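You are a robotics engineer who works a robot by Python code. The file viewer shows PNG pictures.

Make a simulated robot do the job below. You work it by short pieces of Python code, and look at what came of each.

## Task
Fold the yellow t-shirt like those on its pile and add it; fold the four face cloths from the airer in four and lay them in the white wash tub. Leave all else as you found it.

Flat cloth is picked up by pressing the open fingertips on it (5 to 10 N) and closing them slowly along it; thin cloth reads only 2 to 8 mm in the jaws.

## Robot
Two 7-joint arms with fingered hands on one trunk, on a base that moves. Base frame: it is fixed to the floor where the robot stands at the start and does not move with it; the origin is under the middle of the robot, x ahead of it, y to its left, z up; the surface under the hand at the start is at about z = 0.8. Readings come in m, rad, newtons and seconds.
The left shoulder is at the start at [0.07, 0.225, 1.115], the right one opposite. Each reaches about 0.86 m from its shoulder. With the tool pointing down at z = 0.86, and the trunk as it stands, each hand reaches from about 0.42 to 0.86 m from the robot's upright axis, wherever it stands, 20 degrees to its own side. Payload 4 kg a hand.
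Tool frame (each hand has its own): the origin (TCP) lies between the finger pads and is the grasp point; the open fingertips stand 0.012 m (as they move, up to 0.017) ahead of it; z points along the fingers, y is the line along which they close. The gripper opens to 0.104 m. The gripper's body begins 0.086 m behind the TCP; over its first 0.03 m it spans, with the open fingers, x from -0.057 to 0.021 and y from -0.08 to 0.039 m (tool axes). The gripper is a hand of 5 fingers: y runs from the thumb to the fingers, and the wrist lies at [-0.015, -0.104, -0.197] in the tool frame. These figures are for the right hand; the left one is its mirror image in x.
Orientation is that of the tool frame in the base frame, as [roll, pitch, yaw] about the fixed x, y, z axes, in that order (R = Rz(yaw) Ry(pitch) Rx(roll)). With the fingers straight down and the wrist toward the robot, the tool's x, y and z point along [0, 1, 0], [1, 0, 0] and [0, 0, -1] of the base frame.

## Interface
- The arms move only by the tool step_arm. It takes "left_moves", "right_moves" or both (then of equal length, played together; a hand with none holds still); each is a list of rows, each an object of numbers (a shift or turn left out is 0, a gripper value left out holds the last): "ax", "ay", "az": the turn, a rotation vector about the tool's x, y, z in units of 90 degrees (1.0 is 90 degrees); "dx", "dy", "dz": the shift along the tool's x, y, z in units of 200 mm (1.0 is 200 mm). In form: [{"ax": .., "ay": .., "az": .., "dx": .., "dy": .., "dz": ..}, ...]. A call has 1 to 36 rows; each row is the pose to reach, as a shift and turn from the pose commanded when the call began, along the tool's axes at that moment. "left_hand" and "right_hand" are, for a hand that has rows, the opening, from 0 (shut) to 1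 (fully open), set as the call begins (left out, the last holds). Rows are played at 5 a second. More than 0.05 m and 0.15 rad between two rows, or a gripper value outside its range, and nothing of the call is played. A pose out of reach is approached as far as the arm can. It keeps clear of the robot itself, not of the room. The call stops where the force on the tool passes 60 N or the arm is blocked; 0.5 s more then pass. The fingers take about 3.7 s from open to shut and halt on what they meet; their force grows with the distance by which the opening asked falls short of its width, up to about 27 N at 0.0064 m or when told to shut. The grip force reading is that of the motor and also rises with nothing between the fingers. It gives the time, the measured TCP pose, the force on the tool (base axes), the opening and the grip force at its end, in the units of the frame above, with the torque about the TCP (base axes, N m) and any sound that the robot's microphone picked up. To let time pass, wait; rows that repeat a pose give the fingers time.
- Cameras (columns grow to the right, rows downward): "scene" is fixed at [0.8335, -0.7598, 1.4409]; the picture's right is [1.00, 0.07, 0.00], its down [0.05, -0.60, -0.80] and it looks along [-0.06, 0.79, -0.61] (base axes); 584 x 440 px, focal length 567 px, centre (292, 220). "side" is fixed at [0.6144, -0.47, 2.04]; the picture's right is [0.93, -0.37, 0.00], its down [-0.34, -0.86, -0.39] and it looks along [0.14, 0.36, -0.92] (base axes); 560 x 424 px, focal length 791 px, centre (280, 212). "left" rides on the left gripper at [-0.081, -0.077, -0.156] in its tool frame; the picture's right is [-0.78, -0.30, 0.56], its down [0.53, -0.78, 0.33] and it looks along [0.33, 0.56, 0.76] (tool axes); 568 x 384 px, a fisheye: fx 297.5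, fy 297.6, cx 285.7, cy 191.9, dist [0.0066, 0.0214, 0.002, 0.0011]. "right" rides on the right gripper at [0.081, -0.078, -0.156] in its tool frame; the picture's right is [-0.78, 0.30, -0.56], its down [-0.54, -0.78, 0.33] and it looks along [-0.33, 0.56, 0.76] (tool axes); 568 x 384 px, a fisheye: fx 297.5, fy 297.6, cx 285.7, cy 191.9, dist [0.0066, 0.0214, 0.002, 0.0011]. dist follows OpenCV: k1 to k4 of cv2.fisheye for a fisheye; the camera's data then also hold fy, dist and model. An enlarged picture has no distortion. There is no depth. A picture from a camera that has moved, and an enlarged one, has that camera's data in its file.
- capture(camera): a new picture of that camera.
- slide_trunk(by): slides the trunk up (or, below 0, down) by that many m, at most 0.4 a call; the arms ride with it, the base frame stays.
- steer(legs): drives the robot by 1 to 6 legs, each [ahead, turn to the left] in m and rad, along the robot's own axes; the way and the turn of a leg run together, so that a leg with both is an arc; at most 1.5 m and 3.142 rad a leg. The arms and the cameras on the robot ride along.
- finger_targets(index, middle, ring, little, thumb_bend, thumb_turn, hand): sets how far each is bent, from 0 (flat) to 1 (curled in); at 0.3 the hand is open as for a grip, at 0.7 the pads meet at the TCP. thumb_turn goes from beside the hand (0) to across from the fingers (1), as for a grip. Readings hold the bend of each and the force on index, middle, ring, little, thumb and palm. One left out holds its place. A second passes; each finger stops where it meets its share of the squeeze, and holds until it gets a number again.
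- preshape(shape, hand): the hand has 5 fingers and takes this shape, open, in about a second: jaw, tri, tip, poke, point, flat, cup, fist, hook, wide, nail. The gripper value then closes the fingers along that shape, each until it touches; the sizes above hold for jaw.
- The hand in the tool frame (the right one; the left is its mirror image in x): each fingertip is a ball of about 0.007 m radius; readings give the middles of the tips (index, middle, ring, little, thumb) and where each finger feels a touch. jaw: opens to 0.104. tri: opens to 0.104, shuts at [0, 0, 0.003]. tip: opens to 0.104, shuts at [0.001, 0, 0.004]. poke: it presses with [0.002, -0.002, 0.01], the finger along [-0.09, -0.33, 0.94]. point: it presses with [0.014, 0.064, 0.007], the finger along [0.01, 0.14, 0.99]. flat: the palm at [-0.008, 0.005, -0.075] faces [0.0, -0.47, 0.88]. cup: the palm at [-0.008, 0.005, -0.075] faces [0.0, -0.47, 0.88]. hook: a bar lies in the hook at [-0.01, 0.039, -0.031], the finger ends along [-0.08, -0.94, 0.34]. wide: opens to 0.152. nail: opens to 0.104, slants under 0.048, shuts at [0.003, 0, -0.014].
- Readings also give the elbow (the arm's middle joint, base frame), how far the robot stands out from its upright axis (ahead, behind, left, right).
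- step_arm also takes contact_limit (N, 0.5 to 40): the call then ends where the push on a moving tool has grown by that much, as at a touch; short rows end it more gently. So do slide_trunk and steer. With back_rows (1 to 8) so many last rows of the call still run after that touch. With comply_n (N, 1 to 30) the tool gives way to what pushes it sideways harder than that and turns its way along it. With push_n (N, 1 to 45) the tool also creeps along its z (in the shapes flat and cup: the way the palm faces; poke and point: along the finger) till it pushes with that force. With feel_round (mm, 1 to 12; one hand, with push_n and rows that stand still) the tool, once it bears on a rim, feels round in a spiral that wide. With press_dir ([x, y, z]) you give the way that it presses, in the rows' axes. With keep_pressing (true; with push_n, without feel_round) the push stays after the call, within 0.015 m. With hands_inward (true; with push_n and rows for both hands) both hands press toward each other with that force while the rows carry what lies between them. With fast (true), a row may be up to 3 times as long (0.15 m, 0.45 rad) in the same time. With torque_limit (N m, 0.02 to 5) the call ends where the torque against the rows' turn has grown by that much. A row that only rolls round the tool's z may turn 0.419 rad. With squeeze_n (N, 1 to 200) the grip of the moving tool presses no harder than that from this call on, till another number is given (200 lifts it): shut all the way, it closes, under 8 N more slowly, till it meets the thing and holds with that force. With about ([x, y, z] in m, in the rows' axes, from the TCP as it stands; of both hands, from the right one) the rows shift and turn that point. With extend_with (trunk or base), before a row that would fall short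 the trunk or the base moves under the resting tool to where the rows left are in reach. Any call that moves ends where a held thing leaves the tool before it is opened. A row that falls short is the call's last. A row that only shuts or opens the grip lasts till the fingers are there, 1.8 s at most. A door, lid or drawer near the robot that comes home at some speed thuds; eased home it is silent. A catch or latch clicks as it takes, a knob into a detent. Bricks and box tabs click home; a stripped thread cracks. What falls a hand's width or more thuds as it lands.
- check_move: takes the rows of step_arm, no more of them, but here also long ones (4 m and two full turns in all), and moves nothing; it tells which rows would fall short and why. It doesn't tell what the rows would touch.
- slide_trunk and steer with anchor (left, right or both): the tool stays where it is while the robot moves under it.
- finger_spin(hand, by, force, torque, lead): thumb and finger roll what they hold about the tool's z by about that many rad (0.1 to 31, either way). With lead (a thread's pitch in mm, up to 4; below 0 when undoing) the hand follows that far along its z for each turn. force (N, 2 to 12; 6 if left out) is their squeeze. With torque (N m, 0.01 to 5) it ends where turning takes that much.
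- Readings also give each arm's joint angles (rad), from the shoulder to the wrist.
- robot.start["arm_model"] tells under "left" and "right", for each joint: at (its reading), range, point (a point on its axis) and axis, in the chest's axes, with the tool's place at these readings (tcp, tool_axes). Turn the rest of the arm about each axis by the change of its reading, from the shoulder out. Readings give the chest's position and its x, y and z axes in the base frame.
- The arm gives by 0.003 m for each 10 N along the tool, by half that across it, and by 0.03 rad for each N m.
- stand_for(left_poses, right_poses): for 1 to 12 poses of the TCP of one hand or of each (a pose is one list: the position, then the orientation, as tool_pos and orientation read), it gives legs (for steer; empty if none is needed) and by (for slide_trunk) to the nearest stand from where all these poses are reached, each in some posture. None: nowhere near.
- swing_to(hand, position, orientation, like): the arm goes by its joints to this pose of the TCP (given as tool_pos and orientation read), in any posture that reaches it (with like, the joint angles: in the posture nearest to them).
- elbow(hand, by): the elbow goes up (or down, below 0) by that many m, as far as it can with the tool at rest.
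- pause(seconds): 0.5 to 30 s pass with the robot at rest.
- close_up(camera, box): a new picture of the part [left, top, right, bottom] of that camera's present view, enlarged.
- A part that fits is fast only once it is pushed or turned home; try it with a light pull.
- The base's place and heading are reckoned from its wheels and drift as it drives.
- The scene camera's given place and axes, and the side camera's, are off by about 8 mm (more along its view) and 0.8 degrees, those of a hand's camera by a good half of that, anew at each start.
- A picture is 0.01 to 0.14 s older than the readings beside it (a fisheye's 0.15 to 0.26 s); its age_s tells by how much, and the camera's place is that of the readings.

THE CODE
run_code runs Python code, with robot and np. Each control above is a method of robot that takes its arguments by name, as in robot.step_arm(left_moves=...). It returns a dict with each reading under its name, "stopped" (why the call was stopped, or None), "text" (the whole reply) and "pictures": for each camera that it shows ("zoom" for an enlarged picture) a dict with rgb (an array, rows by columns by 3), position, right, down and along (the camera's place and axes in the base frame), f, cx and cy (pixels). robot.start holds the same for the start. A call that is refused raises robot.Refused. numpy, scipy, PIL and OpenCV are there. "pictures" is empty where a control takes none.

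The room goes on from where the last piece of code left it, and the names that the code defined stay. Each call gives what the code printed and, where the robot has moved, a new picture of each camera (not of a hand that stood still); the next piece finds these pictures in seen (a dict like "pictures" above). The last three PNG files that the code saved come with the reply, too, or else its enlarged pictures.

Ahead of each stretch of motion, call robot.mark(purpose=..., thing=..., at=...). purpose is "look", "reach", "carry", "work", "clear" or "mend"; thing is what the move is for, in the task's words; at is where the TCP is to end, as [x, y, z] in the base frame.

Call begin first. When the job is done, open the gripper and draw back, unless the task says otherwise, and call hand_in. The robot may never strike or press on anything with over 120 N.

Request:
begin()

```text
The code runs in /workdir/runs/start0.
time_s: 0.0
left_tool_pos: [0.6026, 0.0991, 0.9854]
left_orientation: [3.142, 0.0, 1.571]
left_wrist_force: [0.0, 0.0, 0.0]
left_torque: [0.0, 0.0, 0.0]
left_grip_width: 0.1037
left_grip_force: 0.0
left_shape: jaw
left_bend: [0.3, 0.3, 0.3, 0.3, 0.3, 0.97]
left_finger forces: [0.0, 0.0, 0.1, 0.1, 0.0, 0.0]
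left_fingertips: [[-0.006, 0.0581, 0.0023], [0.0102, 0.0593, 0.0041], [0.0282, 0.06, 0.0003], [0.0437, 0.0574, -0.0183], [0.0002, -0.0589, 0.0026]]
left_joint angles: [0.908, -0.068, -0.279, 1.724, 0.009, -1.993, 0.29]
left_elbow: [0.341, 0.197, 0.928]
right_tool_pos: [0.5032, -0.3459, 1.023]
right_orientation: [-3.142, 0.0, 1.571]
right_wrist_force: [0.0, 0.0, 0.0]
right_torque: [0.0, 0.0, 0.0]
right_grip_width: 0.1037
right_grip_force: 0.1
right_shape: jaw
right_bend: [0.3, 0.3, 0.3, 0.3, 0.3, 0.97]
right_finger forces: [0.1, 0.0, 0.0, 0.0, 0.0, 0.0]
right_fingertips: [[0.0058, 0.0577, 0.0029], [-0.0114, 0.0597, 0.0038], [-0.0287, 0.0595, -0.0003], [-0.0432, 0.0573, -0.0193], [0.0003, -0.0581, 0.0029]]
right_joint angles: [0.984, 1.169, -0.494, 2.035, -1.965, 1.628, -2.525]
right_elbow: [0.194, -0.525, 1.054]
trunk travel left (down, up): [-0.61, 0.33]
robot x, y, heading: [0.0022, -0.0001, 0.0]
stands out: [0.68, 0.27, 0.31, 0.6]
chest position: [0.0002, -0.0001, 1.1152]
chest axes: [[1.0, 0.0, -0.0002], [0.0, 1.0, 0.0002], [0.0002, -0.0002, 1.0]]
at 0 s; pictures: scene, right, left, side
```

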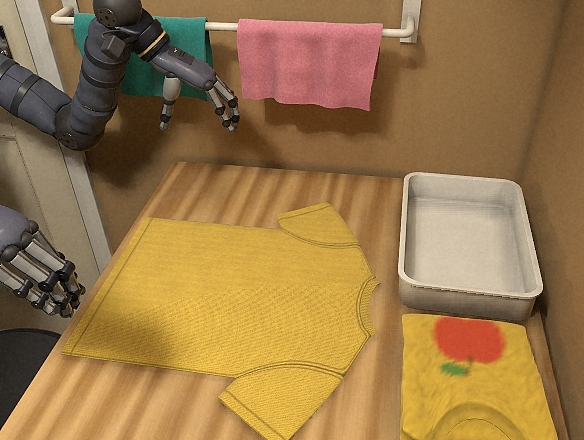

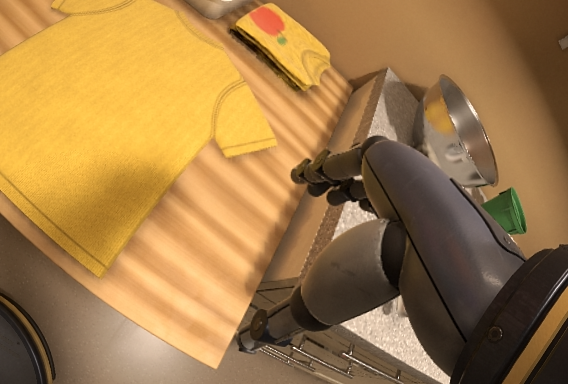

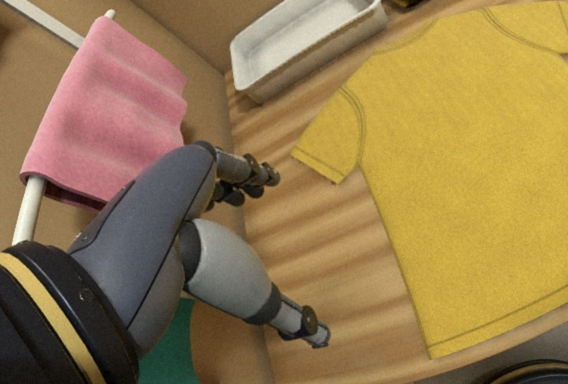

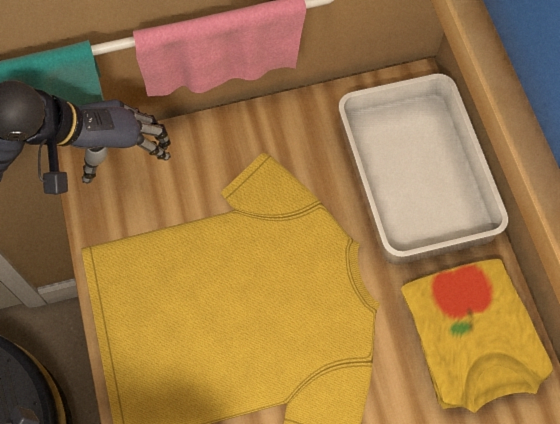

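```python
import json
print(robot.start.keys())
print(robot.start['arm_model'])
for k,p in robot.start['pictures'].items():
    print(k,{a:(b if a!='rgb' else b.shape) for a,b in p.items()})
from PIL import Image
def save(p,name,scale=1):
    im=Image.fromarray(p['rgb'] if isinstance(p,dict) else p)
    if scale!=1: im=im.resize((int(im.width*scale),int(im.height*scale)),Image.LANCZOS)
    im.save(name)
P=robot.start['pictures']
save(P['scene'],'a.png',2);save(P['side'],'b.png',2);save(P['left'],'c.png',2)
```

```text
dict_keys(['stopped', 'text', 'time_s', 'left_tool_pos', 'left_orientation', 'left_wrist_force', 'left_torque', 'left_grip_width', 'left_grip_force', 'left_shape', 'left_bend', 'left_finger forces', 'left_fingertips', 'left_joint angles', 'left_elbow', 'right_tool_pos', 'right_orientation', 'right_wrist_force', 'right_torque', 'right_grip_width', 'right_grip_force', 'right_shape', 'right_bend', 'right_finger forces', 'right_fingertips', 'right_joint angles', 'right_elbow', 'trunk travel left (down, up)', 'robot x, y, heading', 'stands out', 'chest position', 'chest axes', 'pictures', 'arm_model'])
{'left': {'at': [0.90757, -0.06789, -0.27838, 1.72386, 0.00855, -1.99404, 0.28972], 'range': [[-1.15192, 2.96706], [-0.40143, 2.56563], [-2.56563, 2.56563], [0.03491, 2.51327], [-2.86234, 2.86234], [-2.00713, 2.00713], [-3.00197, 3.00197]], 'point': [[0.0698, 0.1552, 0.0001], [0.0698, 0.2252, 0.0], [0.1476, 0.2185, -0.0608], [0.3408, 0.1973, -0.1872], [0.4028, 0.1693, -0.1123], [0.4978, 0.1143, 0.0677], [0.5309, 0.1143, 0.0237]], 'axis': [[0.0, -1.0, 0.0002], [0.6155, 0.0001, 0.7881], [-0.7863, 0.0679, 0.6141], [-0.2205, -0.9593, -0.1764], [-0.4506, 0.2606, -0.8539], [-0.228, -0.9583, -0.1721], [-0.6019, -0.0002, 0.7986]], 'slides': [False, False, False, False, False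, False, False], 'tcp': [0.6023, 0.0994, -0.1296], 'tool_axes': [[-0.0001, 1.0, 0.0002], [1.0, 0.0001, 0.0001], [0.0001, 0.0002, -1.0]]}, 'right': {'at': [0.98384, 1.16937, -0.4941, 2.03488, -1.96454, 1.62857, -2.52514], 'range': [[-1.15192, 2.96706], [-0.40143, 2.56563], [-2.56563, 2.56563], [0.03491, 2.51327], [-2.86234, 2.86234], [-2.00713, 2.00713], [-3.00197, 3.00197]], 'point': [[0.0698, -0.1548, 0.0001], [0.0698, -0.2248, 0.0001], [0.102, -0.316, -0.0213], [0.1942, -0.5249, -0.0614], [0.2687, -0.4824, -0.0077], [0.3984, -0.3606, 0.1053], [0.4315, -0.3606, 0.0614]], 'axis': [[0.0, -1.0, 0.0002], [-0.5537, -0.0001, -0.8327], [0.3254, -0.9205, -0.2162], [-0.4123, -0.3439, 0.8437], [0.6154, 0.5778, 0.5362], [-0.4623, 0.8155, -0.3481], [0.6018, 0.0002, -0.7987]], 'slides': [False, False, False, False, False, False, False], 'tcp': [0.5028, -0.3456, -0.0919], 'tool_axes': [[-0.0006, 1.0, -0.0003], [1.0, 0.0006, -0.0001], [-0.0001, -0.0003, -1.0]]}}
scene {'position': array([ 0.8335, -0.7598,  1.4409]), 'right': array([0.9972, 0.0746, 0.    ]), 'down': array([ 0.0452, -0.6037, -0.796 ]), 'along': array([-0.0594,  0.7937, -0.6054]), 'f': 567.2, 'cx': 292.0, 'cy': 220.0, 'age_s': 0.016, 'rgb': (440, 584, 3)}
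right {'position': array([ 0.4256, -0.2649,  1.1782]), 'right': array([ 0.2965, -0.7755,  0.5573]), 'down': array([-0.7762, -0.5356, -0.3325]), 'along': array([ 0.5564, -0.334 , -0.7609]), 'f': 297.5, 'cx': 285.7, 'cy': 191.9, 'fy': 297.6, 'dist': array([0.0066, 0.0214, 0.002 , 0.0011]), 'model': 'fisheye', 'age_s': 0.246, 'rgb': (384, 568, 3)}
left {'position': array([0.5251, 0.0171, 1.1423]), 'right': array([-0.2952, -0.7764, -0.5569]), 'down': array([-0.7769,  0.5344, -0.3331]), 'along': array([ 0.5562,  0.3343, -0.7609]), 'f': 297.5, 'cx': 285.7, 'cy': 191.9, 'fy': 297.6, 'dist': array([0.0066, 0.0214, 0.002 , 0.0011]), 'model': 'fisheye', 'age_s': 0.191, 'rgb': (384, 568, 3)}
side {'position': array([ 0.6144, -0.47  ,  2.04  ]), 'right': array([ 0.9288, -0.3706,  0.    ]), 'down': array([-0.3417, -0.8564, -0.3871]), 'along': array([ 0.1435,  0.3595, -0.922 ]), 'f': 791.2, 'cx': 280.0, 'cy': 212.0, 'age_s': 0.039, 'rgb': (424, 560, 3)}
at 0 s; pictures: a.png, b.png, c.png
```

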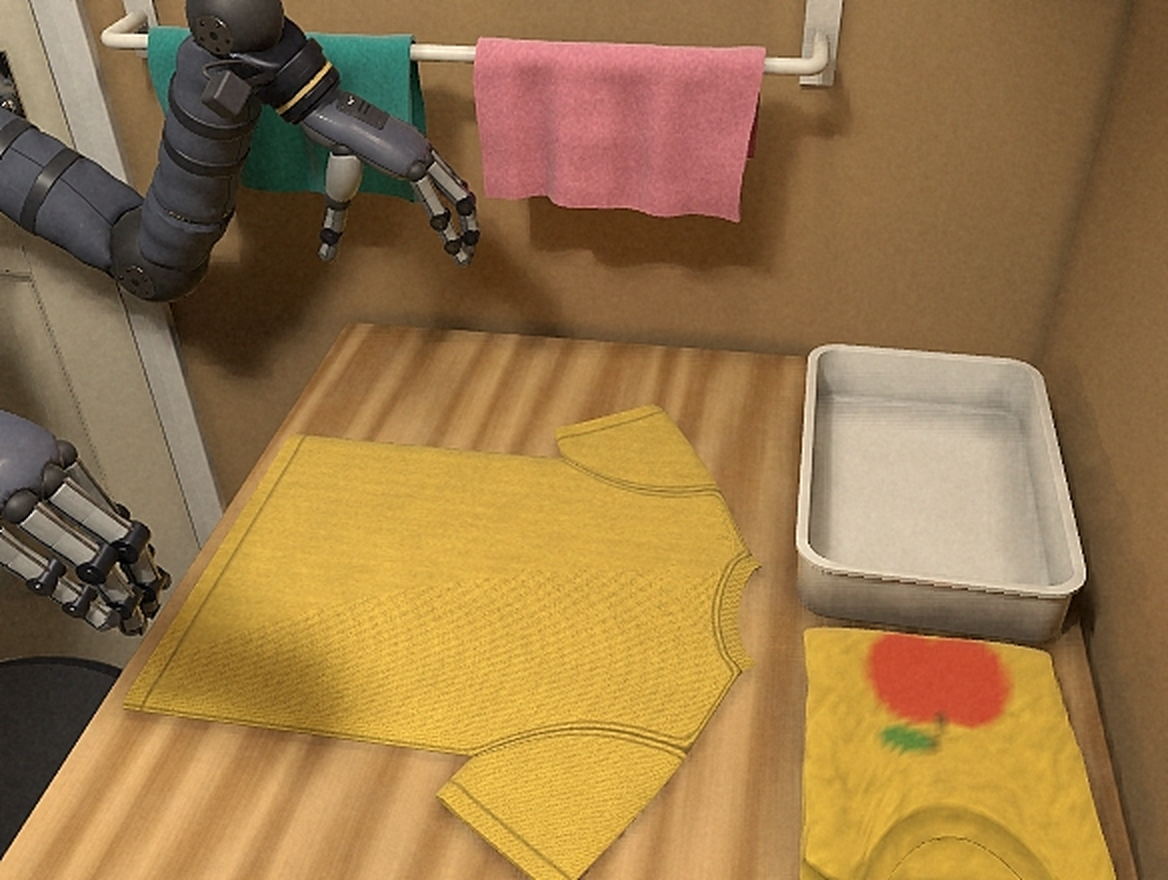

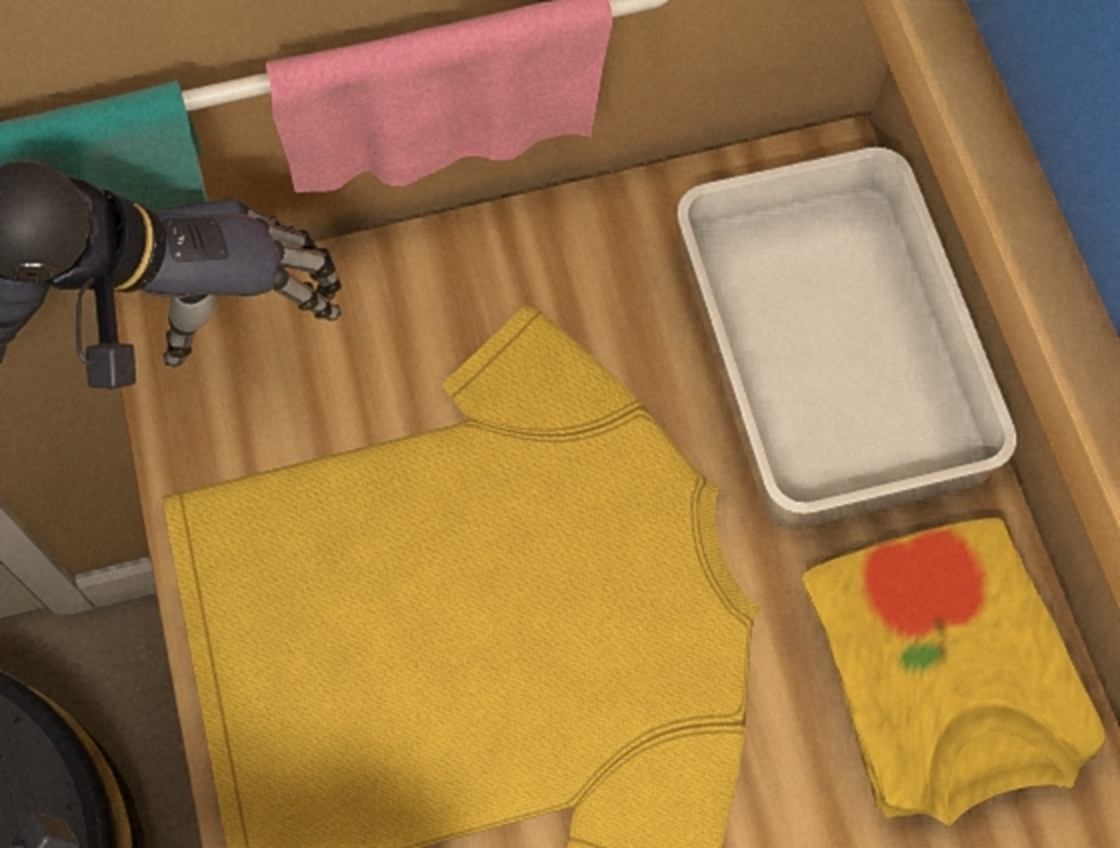

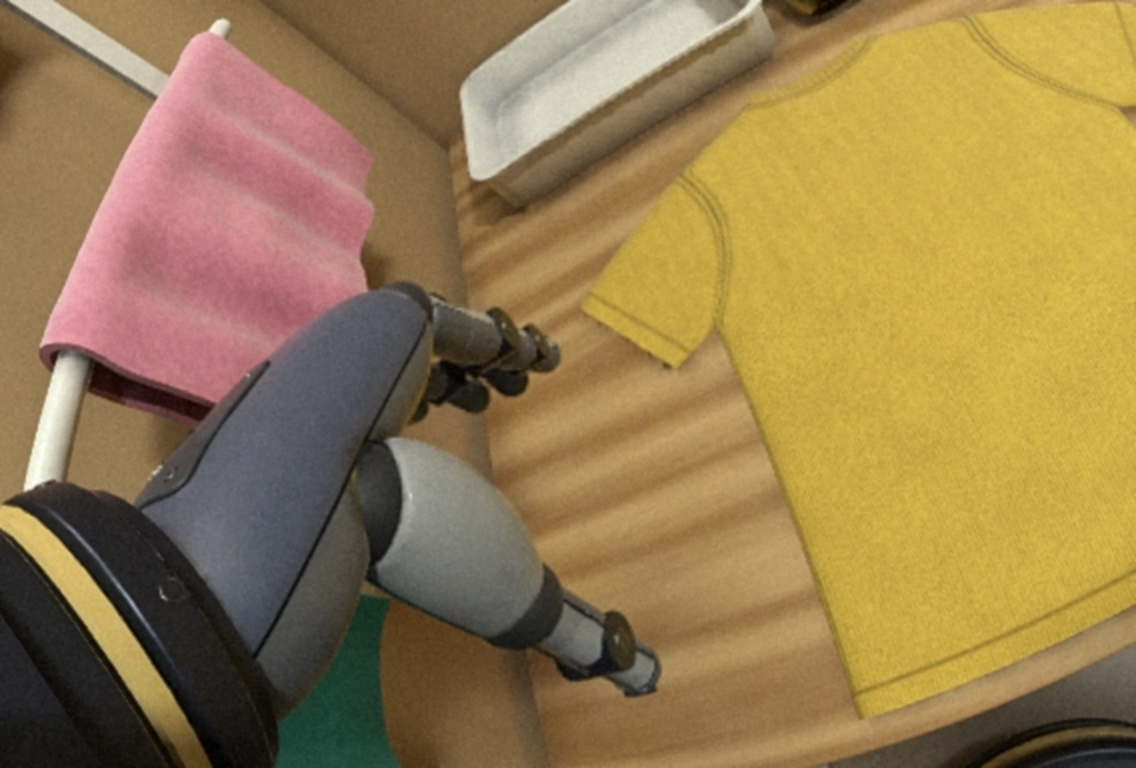

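```python
import cv2
from scipy.spatial.transform import Rotation as Rot
def proj(p,X):
    X=np.asarray(X,float); d=X-np.array(p['position'])
    x=d@np.array(p['right']);y=d@np.array(p['down']);z=d@np.array(p['along'])
    if p.get('model')=='fisheye':
        r=np.hypot(x,y);th=np.arctan2(r,z);k=p['dist']
        td=th*(1+k[0]*th**2+k[1]*th**4+k[2]*th**6+k[3]*th**8)
        s=td/np.maximum(r,1e-9)
        return np.stack([p['cx']+p['f']*x*s,p['cy']+p.get('fy',p['f'])*y*s],-1)
    return np.stack([p['cx']+p['f']*x/z,p['cy']+p['f']*y/z],-1)
def ray(p,u,v):
    x=(u-p['cx'])/p['f'];y=(v-p['cy'])/p.get('fy',p['f'])
    if p.get('model')=='fisheye':
        td=np.hypot(x,y);th=td;k=p['dist']
        for _ in range(30):
            th=th-(th*(1+k[0]*th**2+k[1]*th**4+k[2]*th**6+k[3]*th**8)-td)/(1+3*k[0]*th**2+5*k[1]*th**4+7*k[2]*th**6+9*k[3]*th**8)
        s=np.sin(th)/max(td,1e-9); v3=np.array([x*s,y*s,np.cos(th)])
    else: v3=np.array([x,y,1.])
    d=v3[0]*np.array(p['right'])+v3[1]*np.array(p['down'])+v3[2]*np.array(p['along'])
    return np.array(p['position']),d/np.linalg.norm(d)
def onz(p,u,v,z=0.8):
    o,d=ray(p,u,v);return o+d*(z-o[2])/d[2]
def tri(*obs):
    A=np.zeros((3,3));b=np.zeros(3);R=[]
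    for p,u,v in obs:
        o,d=ray(p,u,v);M=np.eye(3)-np.outer(d,d);A+=M;b+=M@o;R.append((o,d))
    X=np.linalg.solve(A,b)
    return X,[round(float(np.linalg.norm(np.cross(X-o,d))),4) for o,d in R]
def ortho(p,z=0.8,xr=(0.35,1.35),yr=(-0.7,0.55),res=0.001,grid=True):
    # picture: right = +x, up = +y
    xs=np.arange(xr[0],xr[1],res);ys=np.arange(yr[1],yr[0],-res)
    X,Y=np.meshgrid(xs,ys);uv=proj(p,np.stack([X,Y,np.full_like(X,z)],-1)).astype(np.float32)
    im=cv2.remap(np.ascontiguousarray(p['rgb']),uv[...,0],uv[...,1],cv2.INTER_CUBIC)
    if grid:
        ov=im.copy()
        for x in np.arange(np.ceil(xr[0]*10)/10,xr[1],0.1):
            c=int(round((x-xr[0])/res));cv2.line(ov,(c,0),(c,im.shape[0]),(0,0,255),1);cv2.putText(im,'%.1f'%x,(c+2,14),0,0.5,(255,255,255),1);cv2.putText(ov,'%.1f'%x,(c+2,14),0,0.5,(255,255,255),1)
        for y in np.arange(np.ceil(yr[0]*10)/10,yr[1],0.1):
            c=int(round((yr[1]-y)/res));cv2.line(ov,(0,c),(im.shape[1],c),(0,0,255),1);cv2.putText(im,'%.1f'%y,(2,c-2),0,0.5,(255,255,255),1);cv2.putText(ov,'%.1f'%y,(2,c-2),0,0.5,(255,255,255),1)
        im=cv2.addWeighted(im,0.6,ov,0.4,0)
    return im
save(ortho(P['side']),'a.png');save(ortho(P['scene']),'b.png');save(ortho(P['right']),'c.png')
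```

```text
at 0 s; pictures: a.png, b.png, c.png
```

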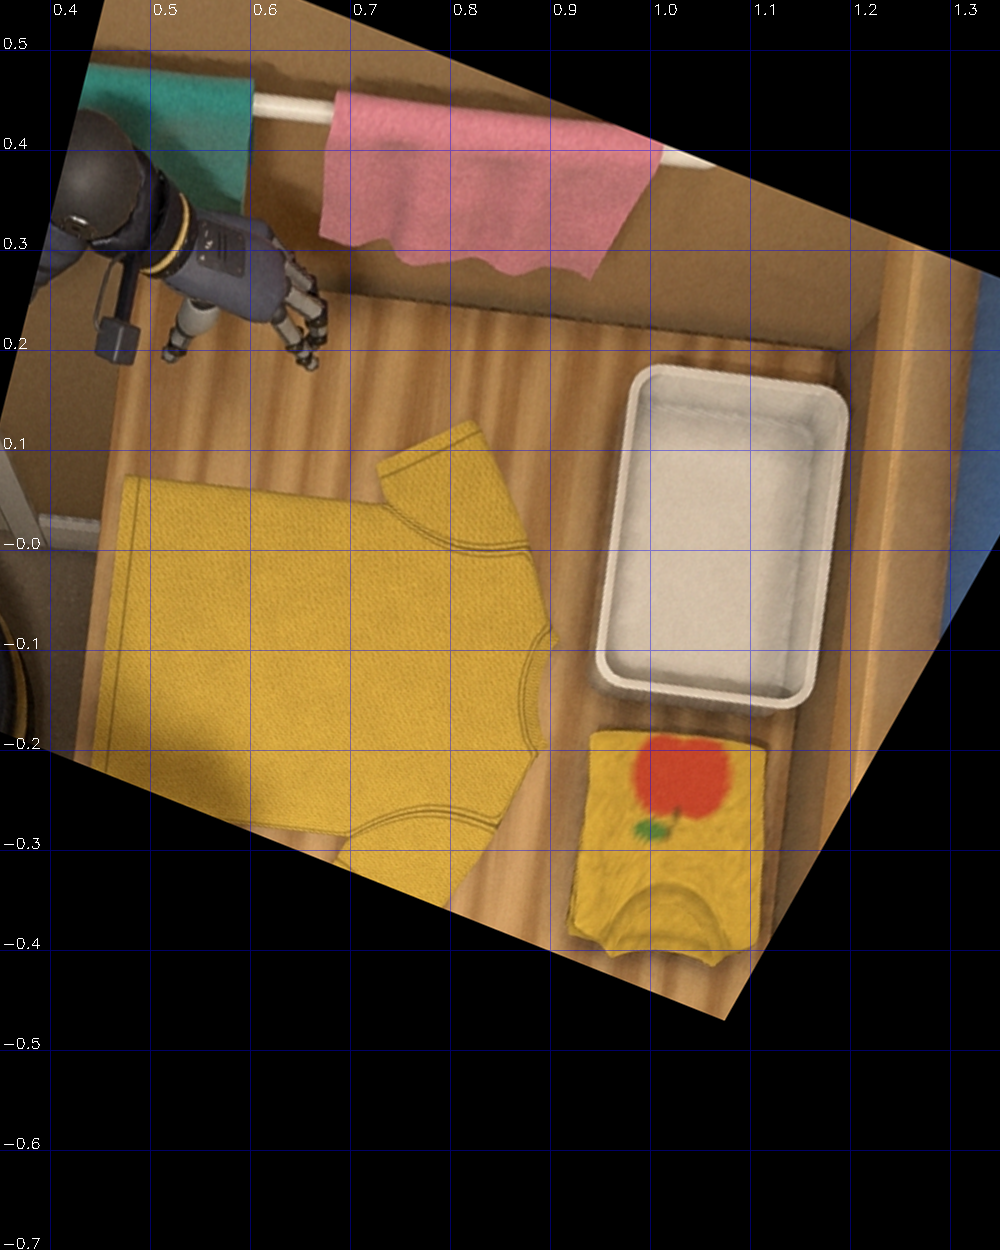

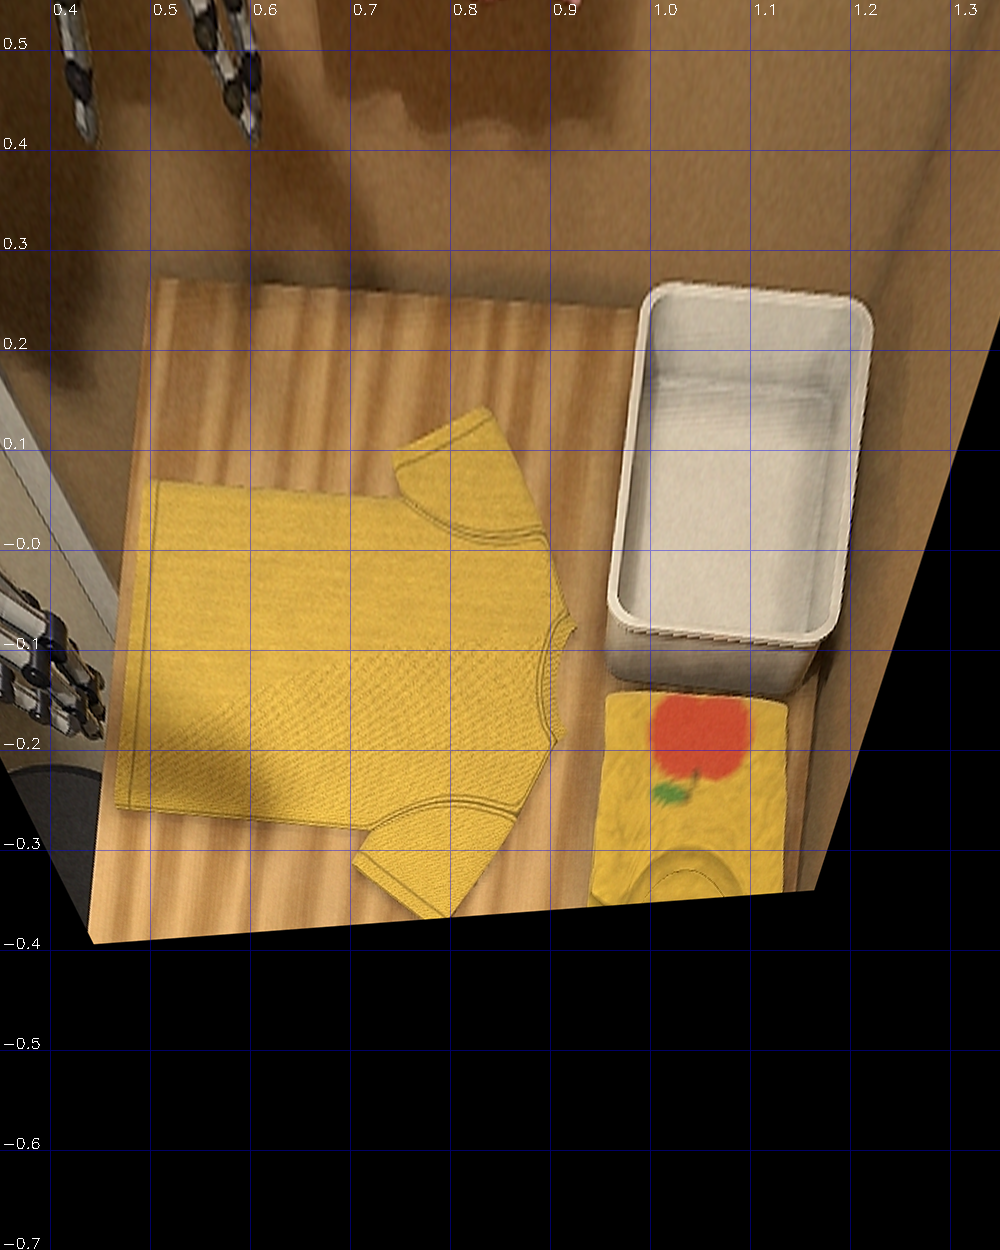

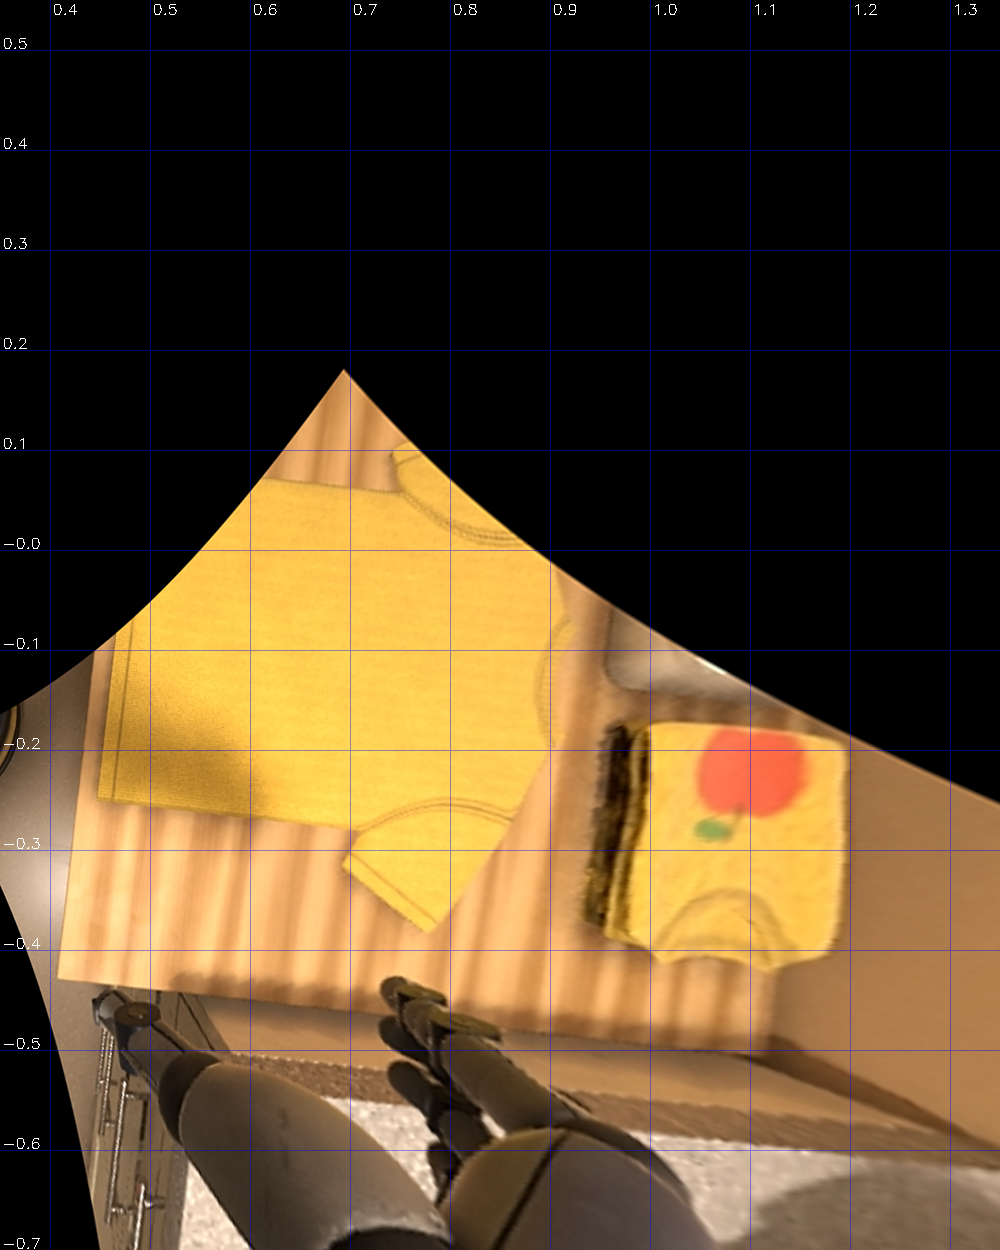

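```python
z1=robot.close_up(camera='side',box=[385,245,560,420])['pictures']['zoom']
z2=robot.close_up(camera='right',box=[215,0,345,100])['pictures']['zoom']
z3=robot.close_up(camera='scene',box=[385,290,584,440])['pictures']['zoom']
print(z1['rgb'].shape,z2['rgb'].shape)
save(z1,'a.png',1.5);save(z2,'b.png',1.5);save(z3,'c.png',1.5)
```

```text
(424, 560, 3) (568, 568, 3)
at 0 s; pictures: a.png, b.png, c.png
```

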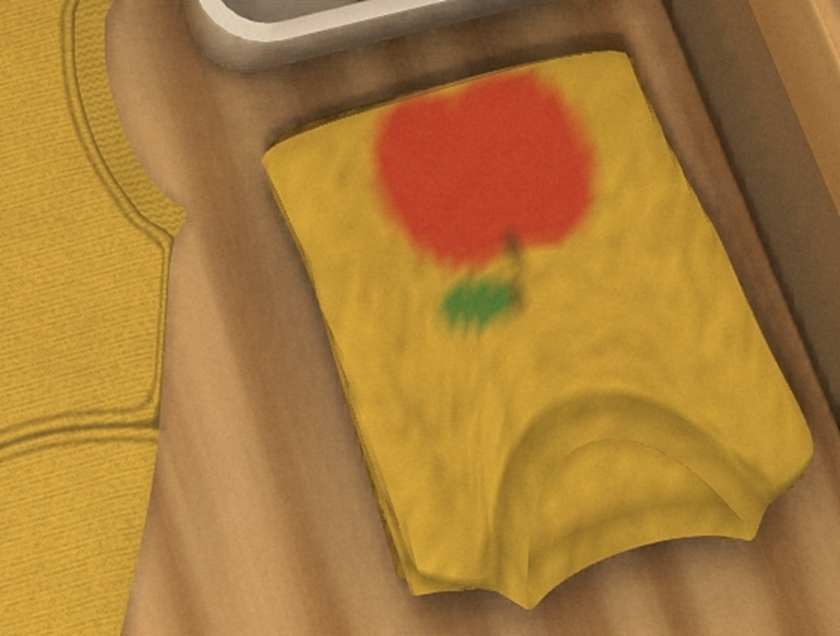

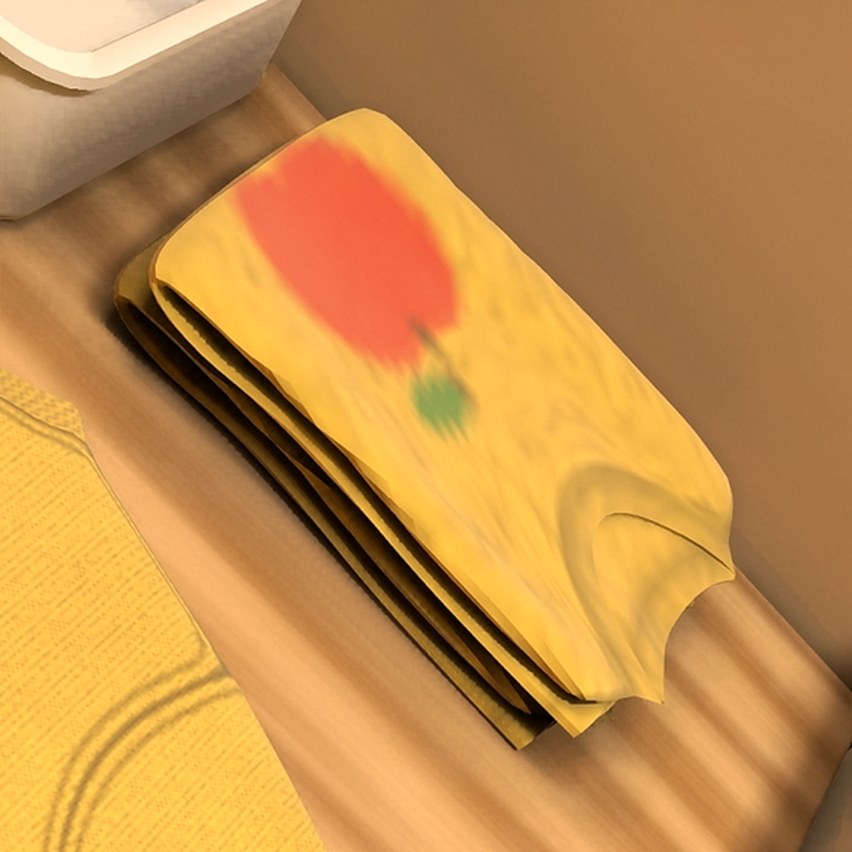

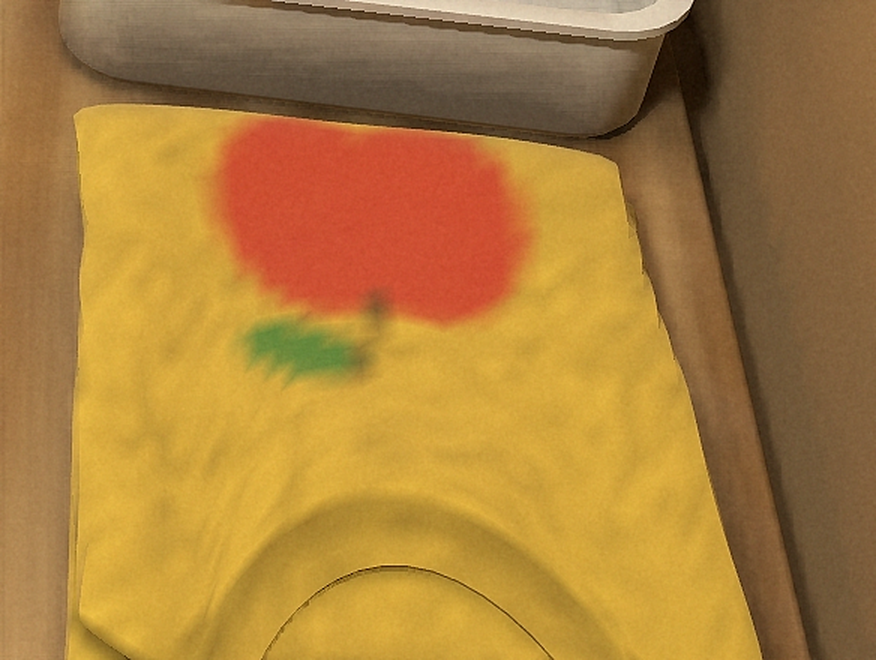

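```python
import time
z1=robot.close_up(camera='scene',box=[0,0,220,165])['pictures']['zoom']
z2=robot.close_up(camera='scene',box=[220,0,440,165])['pictures']['zoom']
z3=robot.close_up(camera='left',box=[0,0,220,220])['pictures']['zoom']
print({a:b for a,b in z1.items() if a!='rgb'})
save(z1,'a.png',2);save(z2,'b.png',2);save(z3,'c.png',2)
```

```text
{'position': array([ 0.8335, -0.7598,  1.4409]), 'right': array([0.9972, 0.0746, 0.    ]), 'down': array([ 0.0452, -0.6037, -0.796 ]), 'along': array([-0.0594,  0.7937, -0.6054]), 'f': 1505.6, 'cx': 775.1, 'cy': 584.0, 'age_s': 0.016}
at 0 s; pictures: a.png, b.png, c.png
```

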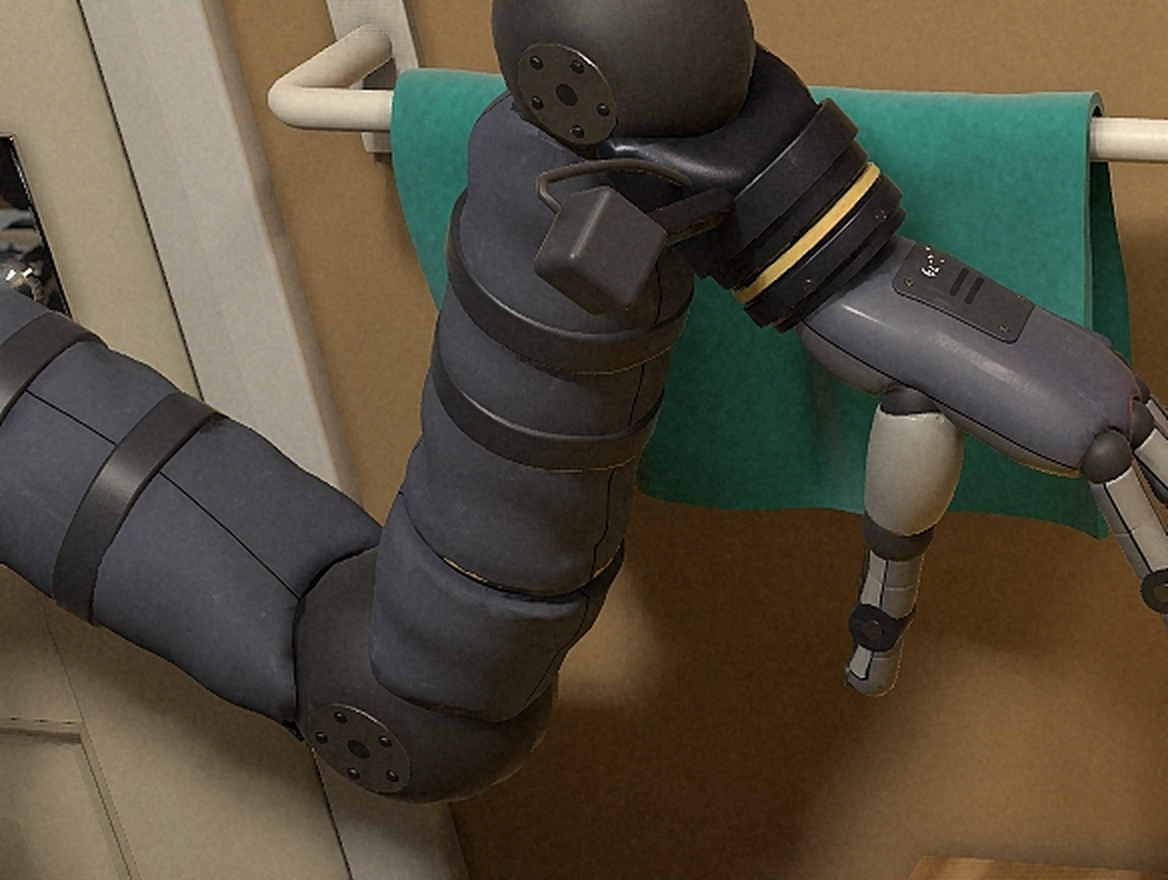

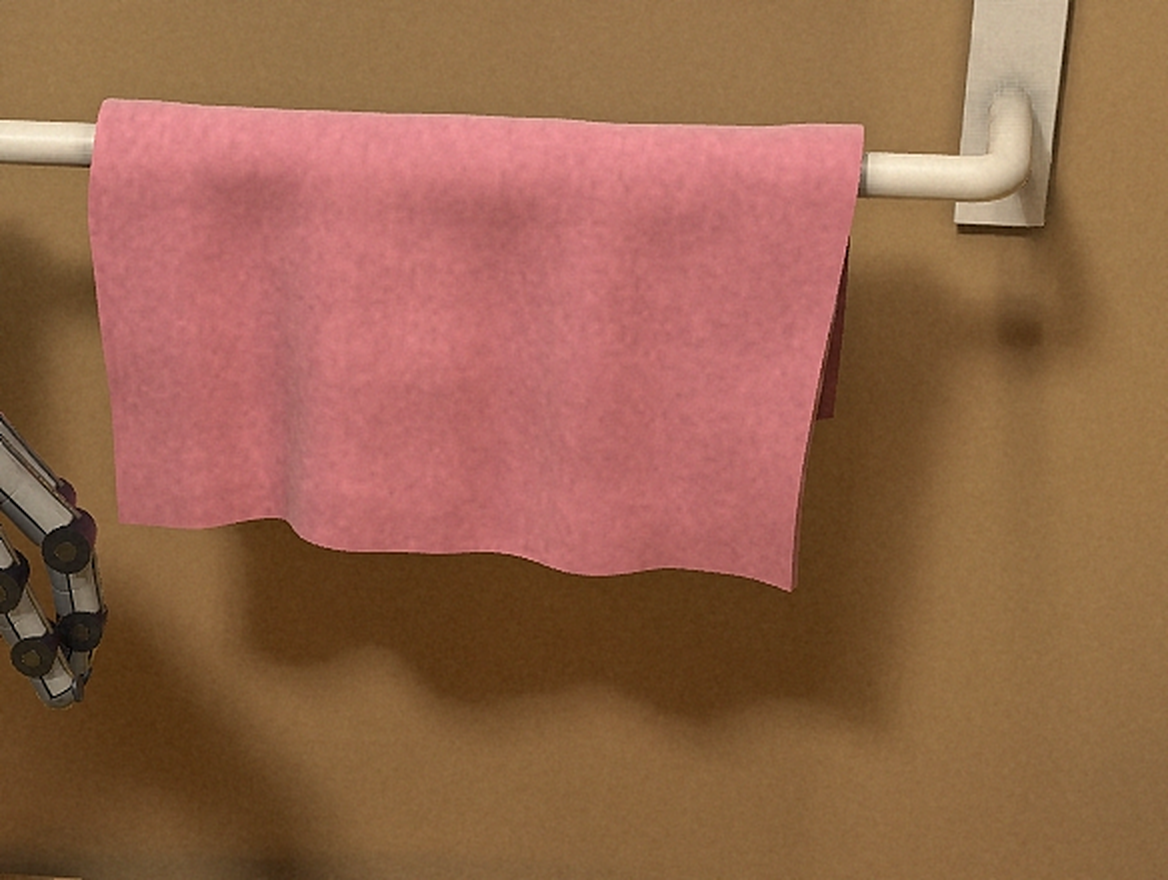

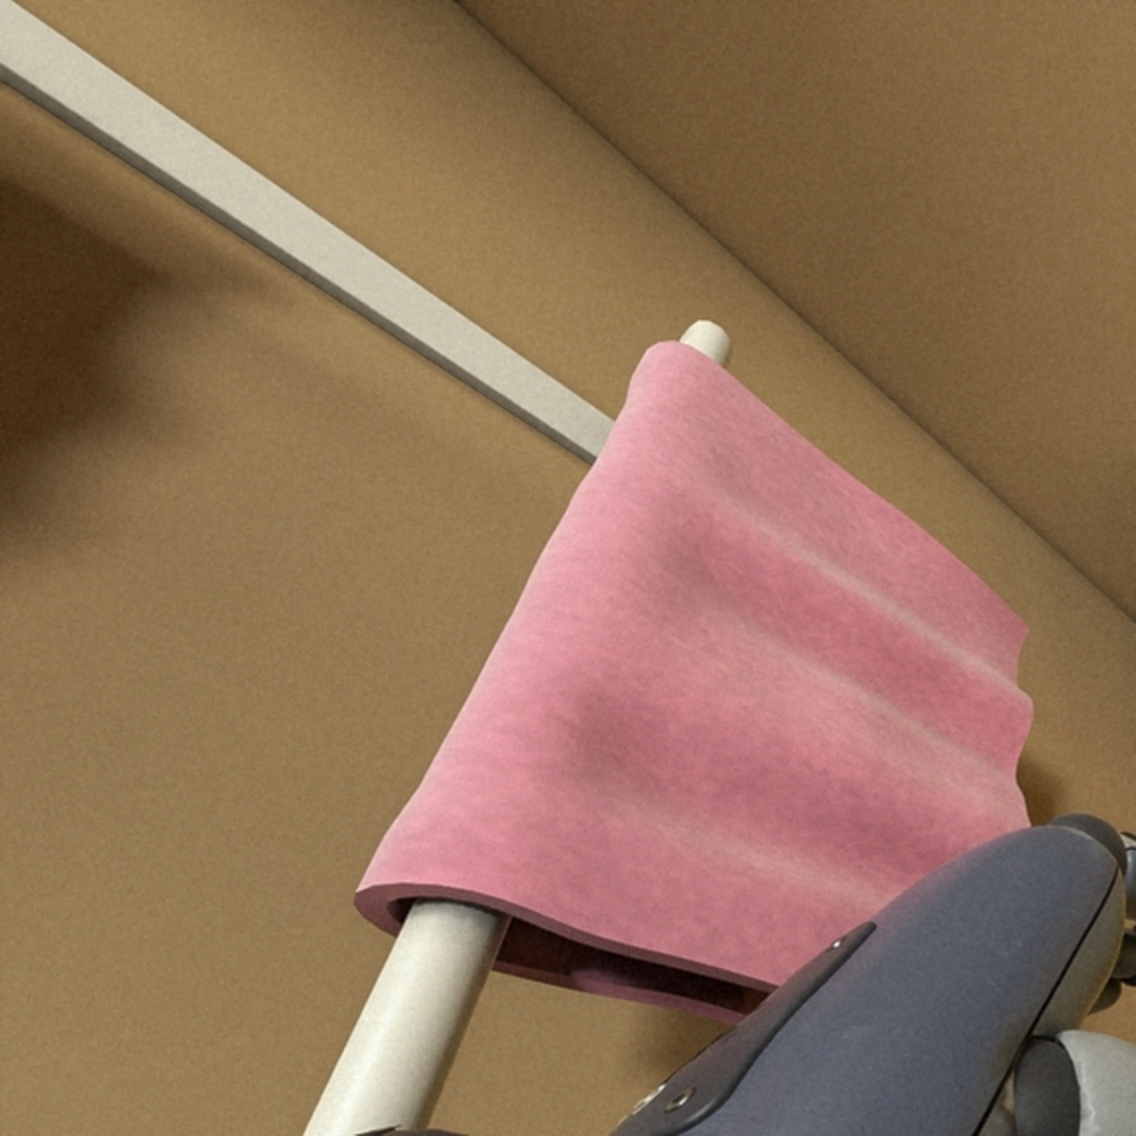

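```python
def Rm(o): return Rot.from_euler('xyz',o).as_matrix()
S0=robot.start
def tips(r,h):
    return np.array(r[h+'_tool_pos'])+np.array(r[h+'_fingertips'])@Rm(r[h+'_orientation']).T
def crops(cam,pts,half=14,pic=None,size=280,marks=None):
    out=[];Z=[]
    for (u,v) in pts:
        H,W=P[cam]['rgb'].shape[:2]
        hw=45
        l=int(np.clip(u-hw,0,W-2*hw));t=int(np.clip(v-hw,0,H-2*hw))
        z=robot.close_up(camera=cam,box=[l,t,l+2*hw,t+2*hw])['pictures']['zoom']
        Z.append(z)
    return Z
# approx feature positions on the table
F={'hemL':(0.482,0.075),'hemR':(0.452,-0.252),'pitL':(0.743,0.052),'slL1':(0.735,0.092),'slL2':(0.83,0.135),'colL':(0.917,-0.083),'pitR':(0.708,-0.28),'slR1':(0.695,-0.312),'slR2':(0.78,-0.382),'colR':(0.905,-0.195),'tabNL':(0.49,0.275),'tabFL':(1.19,0.2),'tabNR':(0.408,-0.428)}
patch={}
for cam in ['side','scene','left','right']:
    tiles=[]
    for n,(x,y) in F.items():
        u,v=proj(P[cam],[x,y,0.8]);H,W=P[cam]['rgb'].shape[:2]
        if not(0<u<W and 0<v<H): continue
        z=crops(cam,[(u,v)])[0]
        im=ortho(z,0.8,(x-0.035,x+0.035),(y-0.035,y+0.035),0.00025,False)[:280,:280].copy()
        for k in range(0,280,40):
            cv2.line(im,(k,0),(k,6),(255,255,255),1);cv2.line(im,(0,k),(6,k),(255,255,255),1)
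        cv2.putText(im,n,(10,25),0,0.6,(0,0,255),2)
        patch[cam,n]=z;tiles.append(im)
    while len(tiles)%4: tiles.append(np.zeros((280,280,3),np.uint8))
    M=np.vstack([np.hstack(tiles[i:i+4]) for i in range(0,len(tiles),4)])
    save(M,'m_%s.png'%cam)
```

```text
at 0 s; pictures: m_scene.png, m_left.png, m_right.png
```

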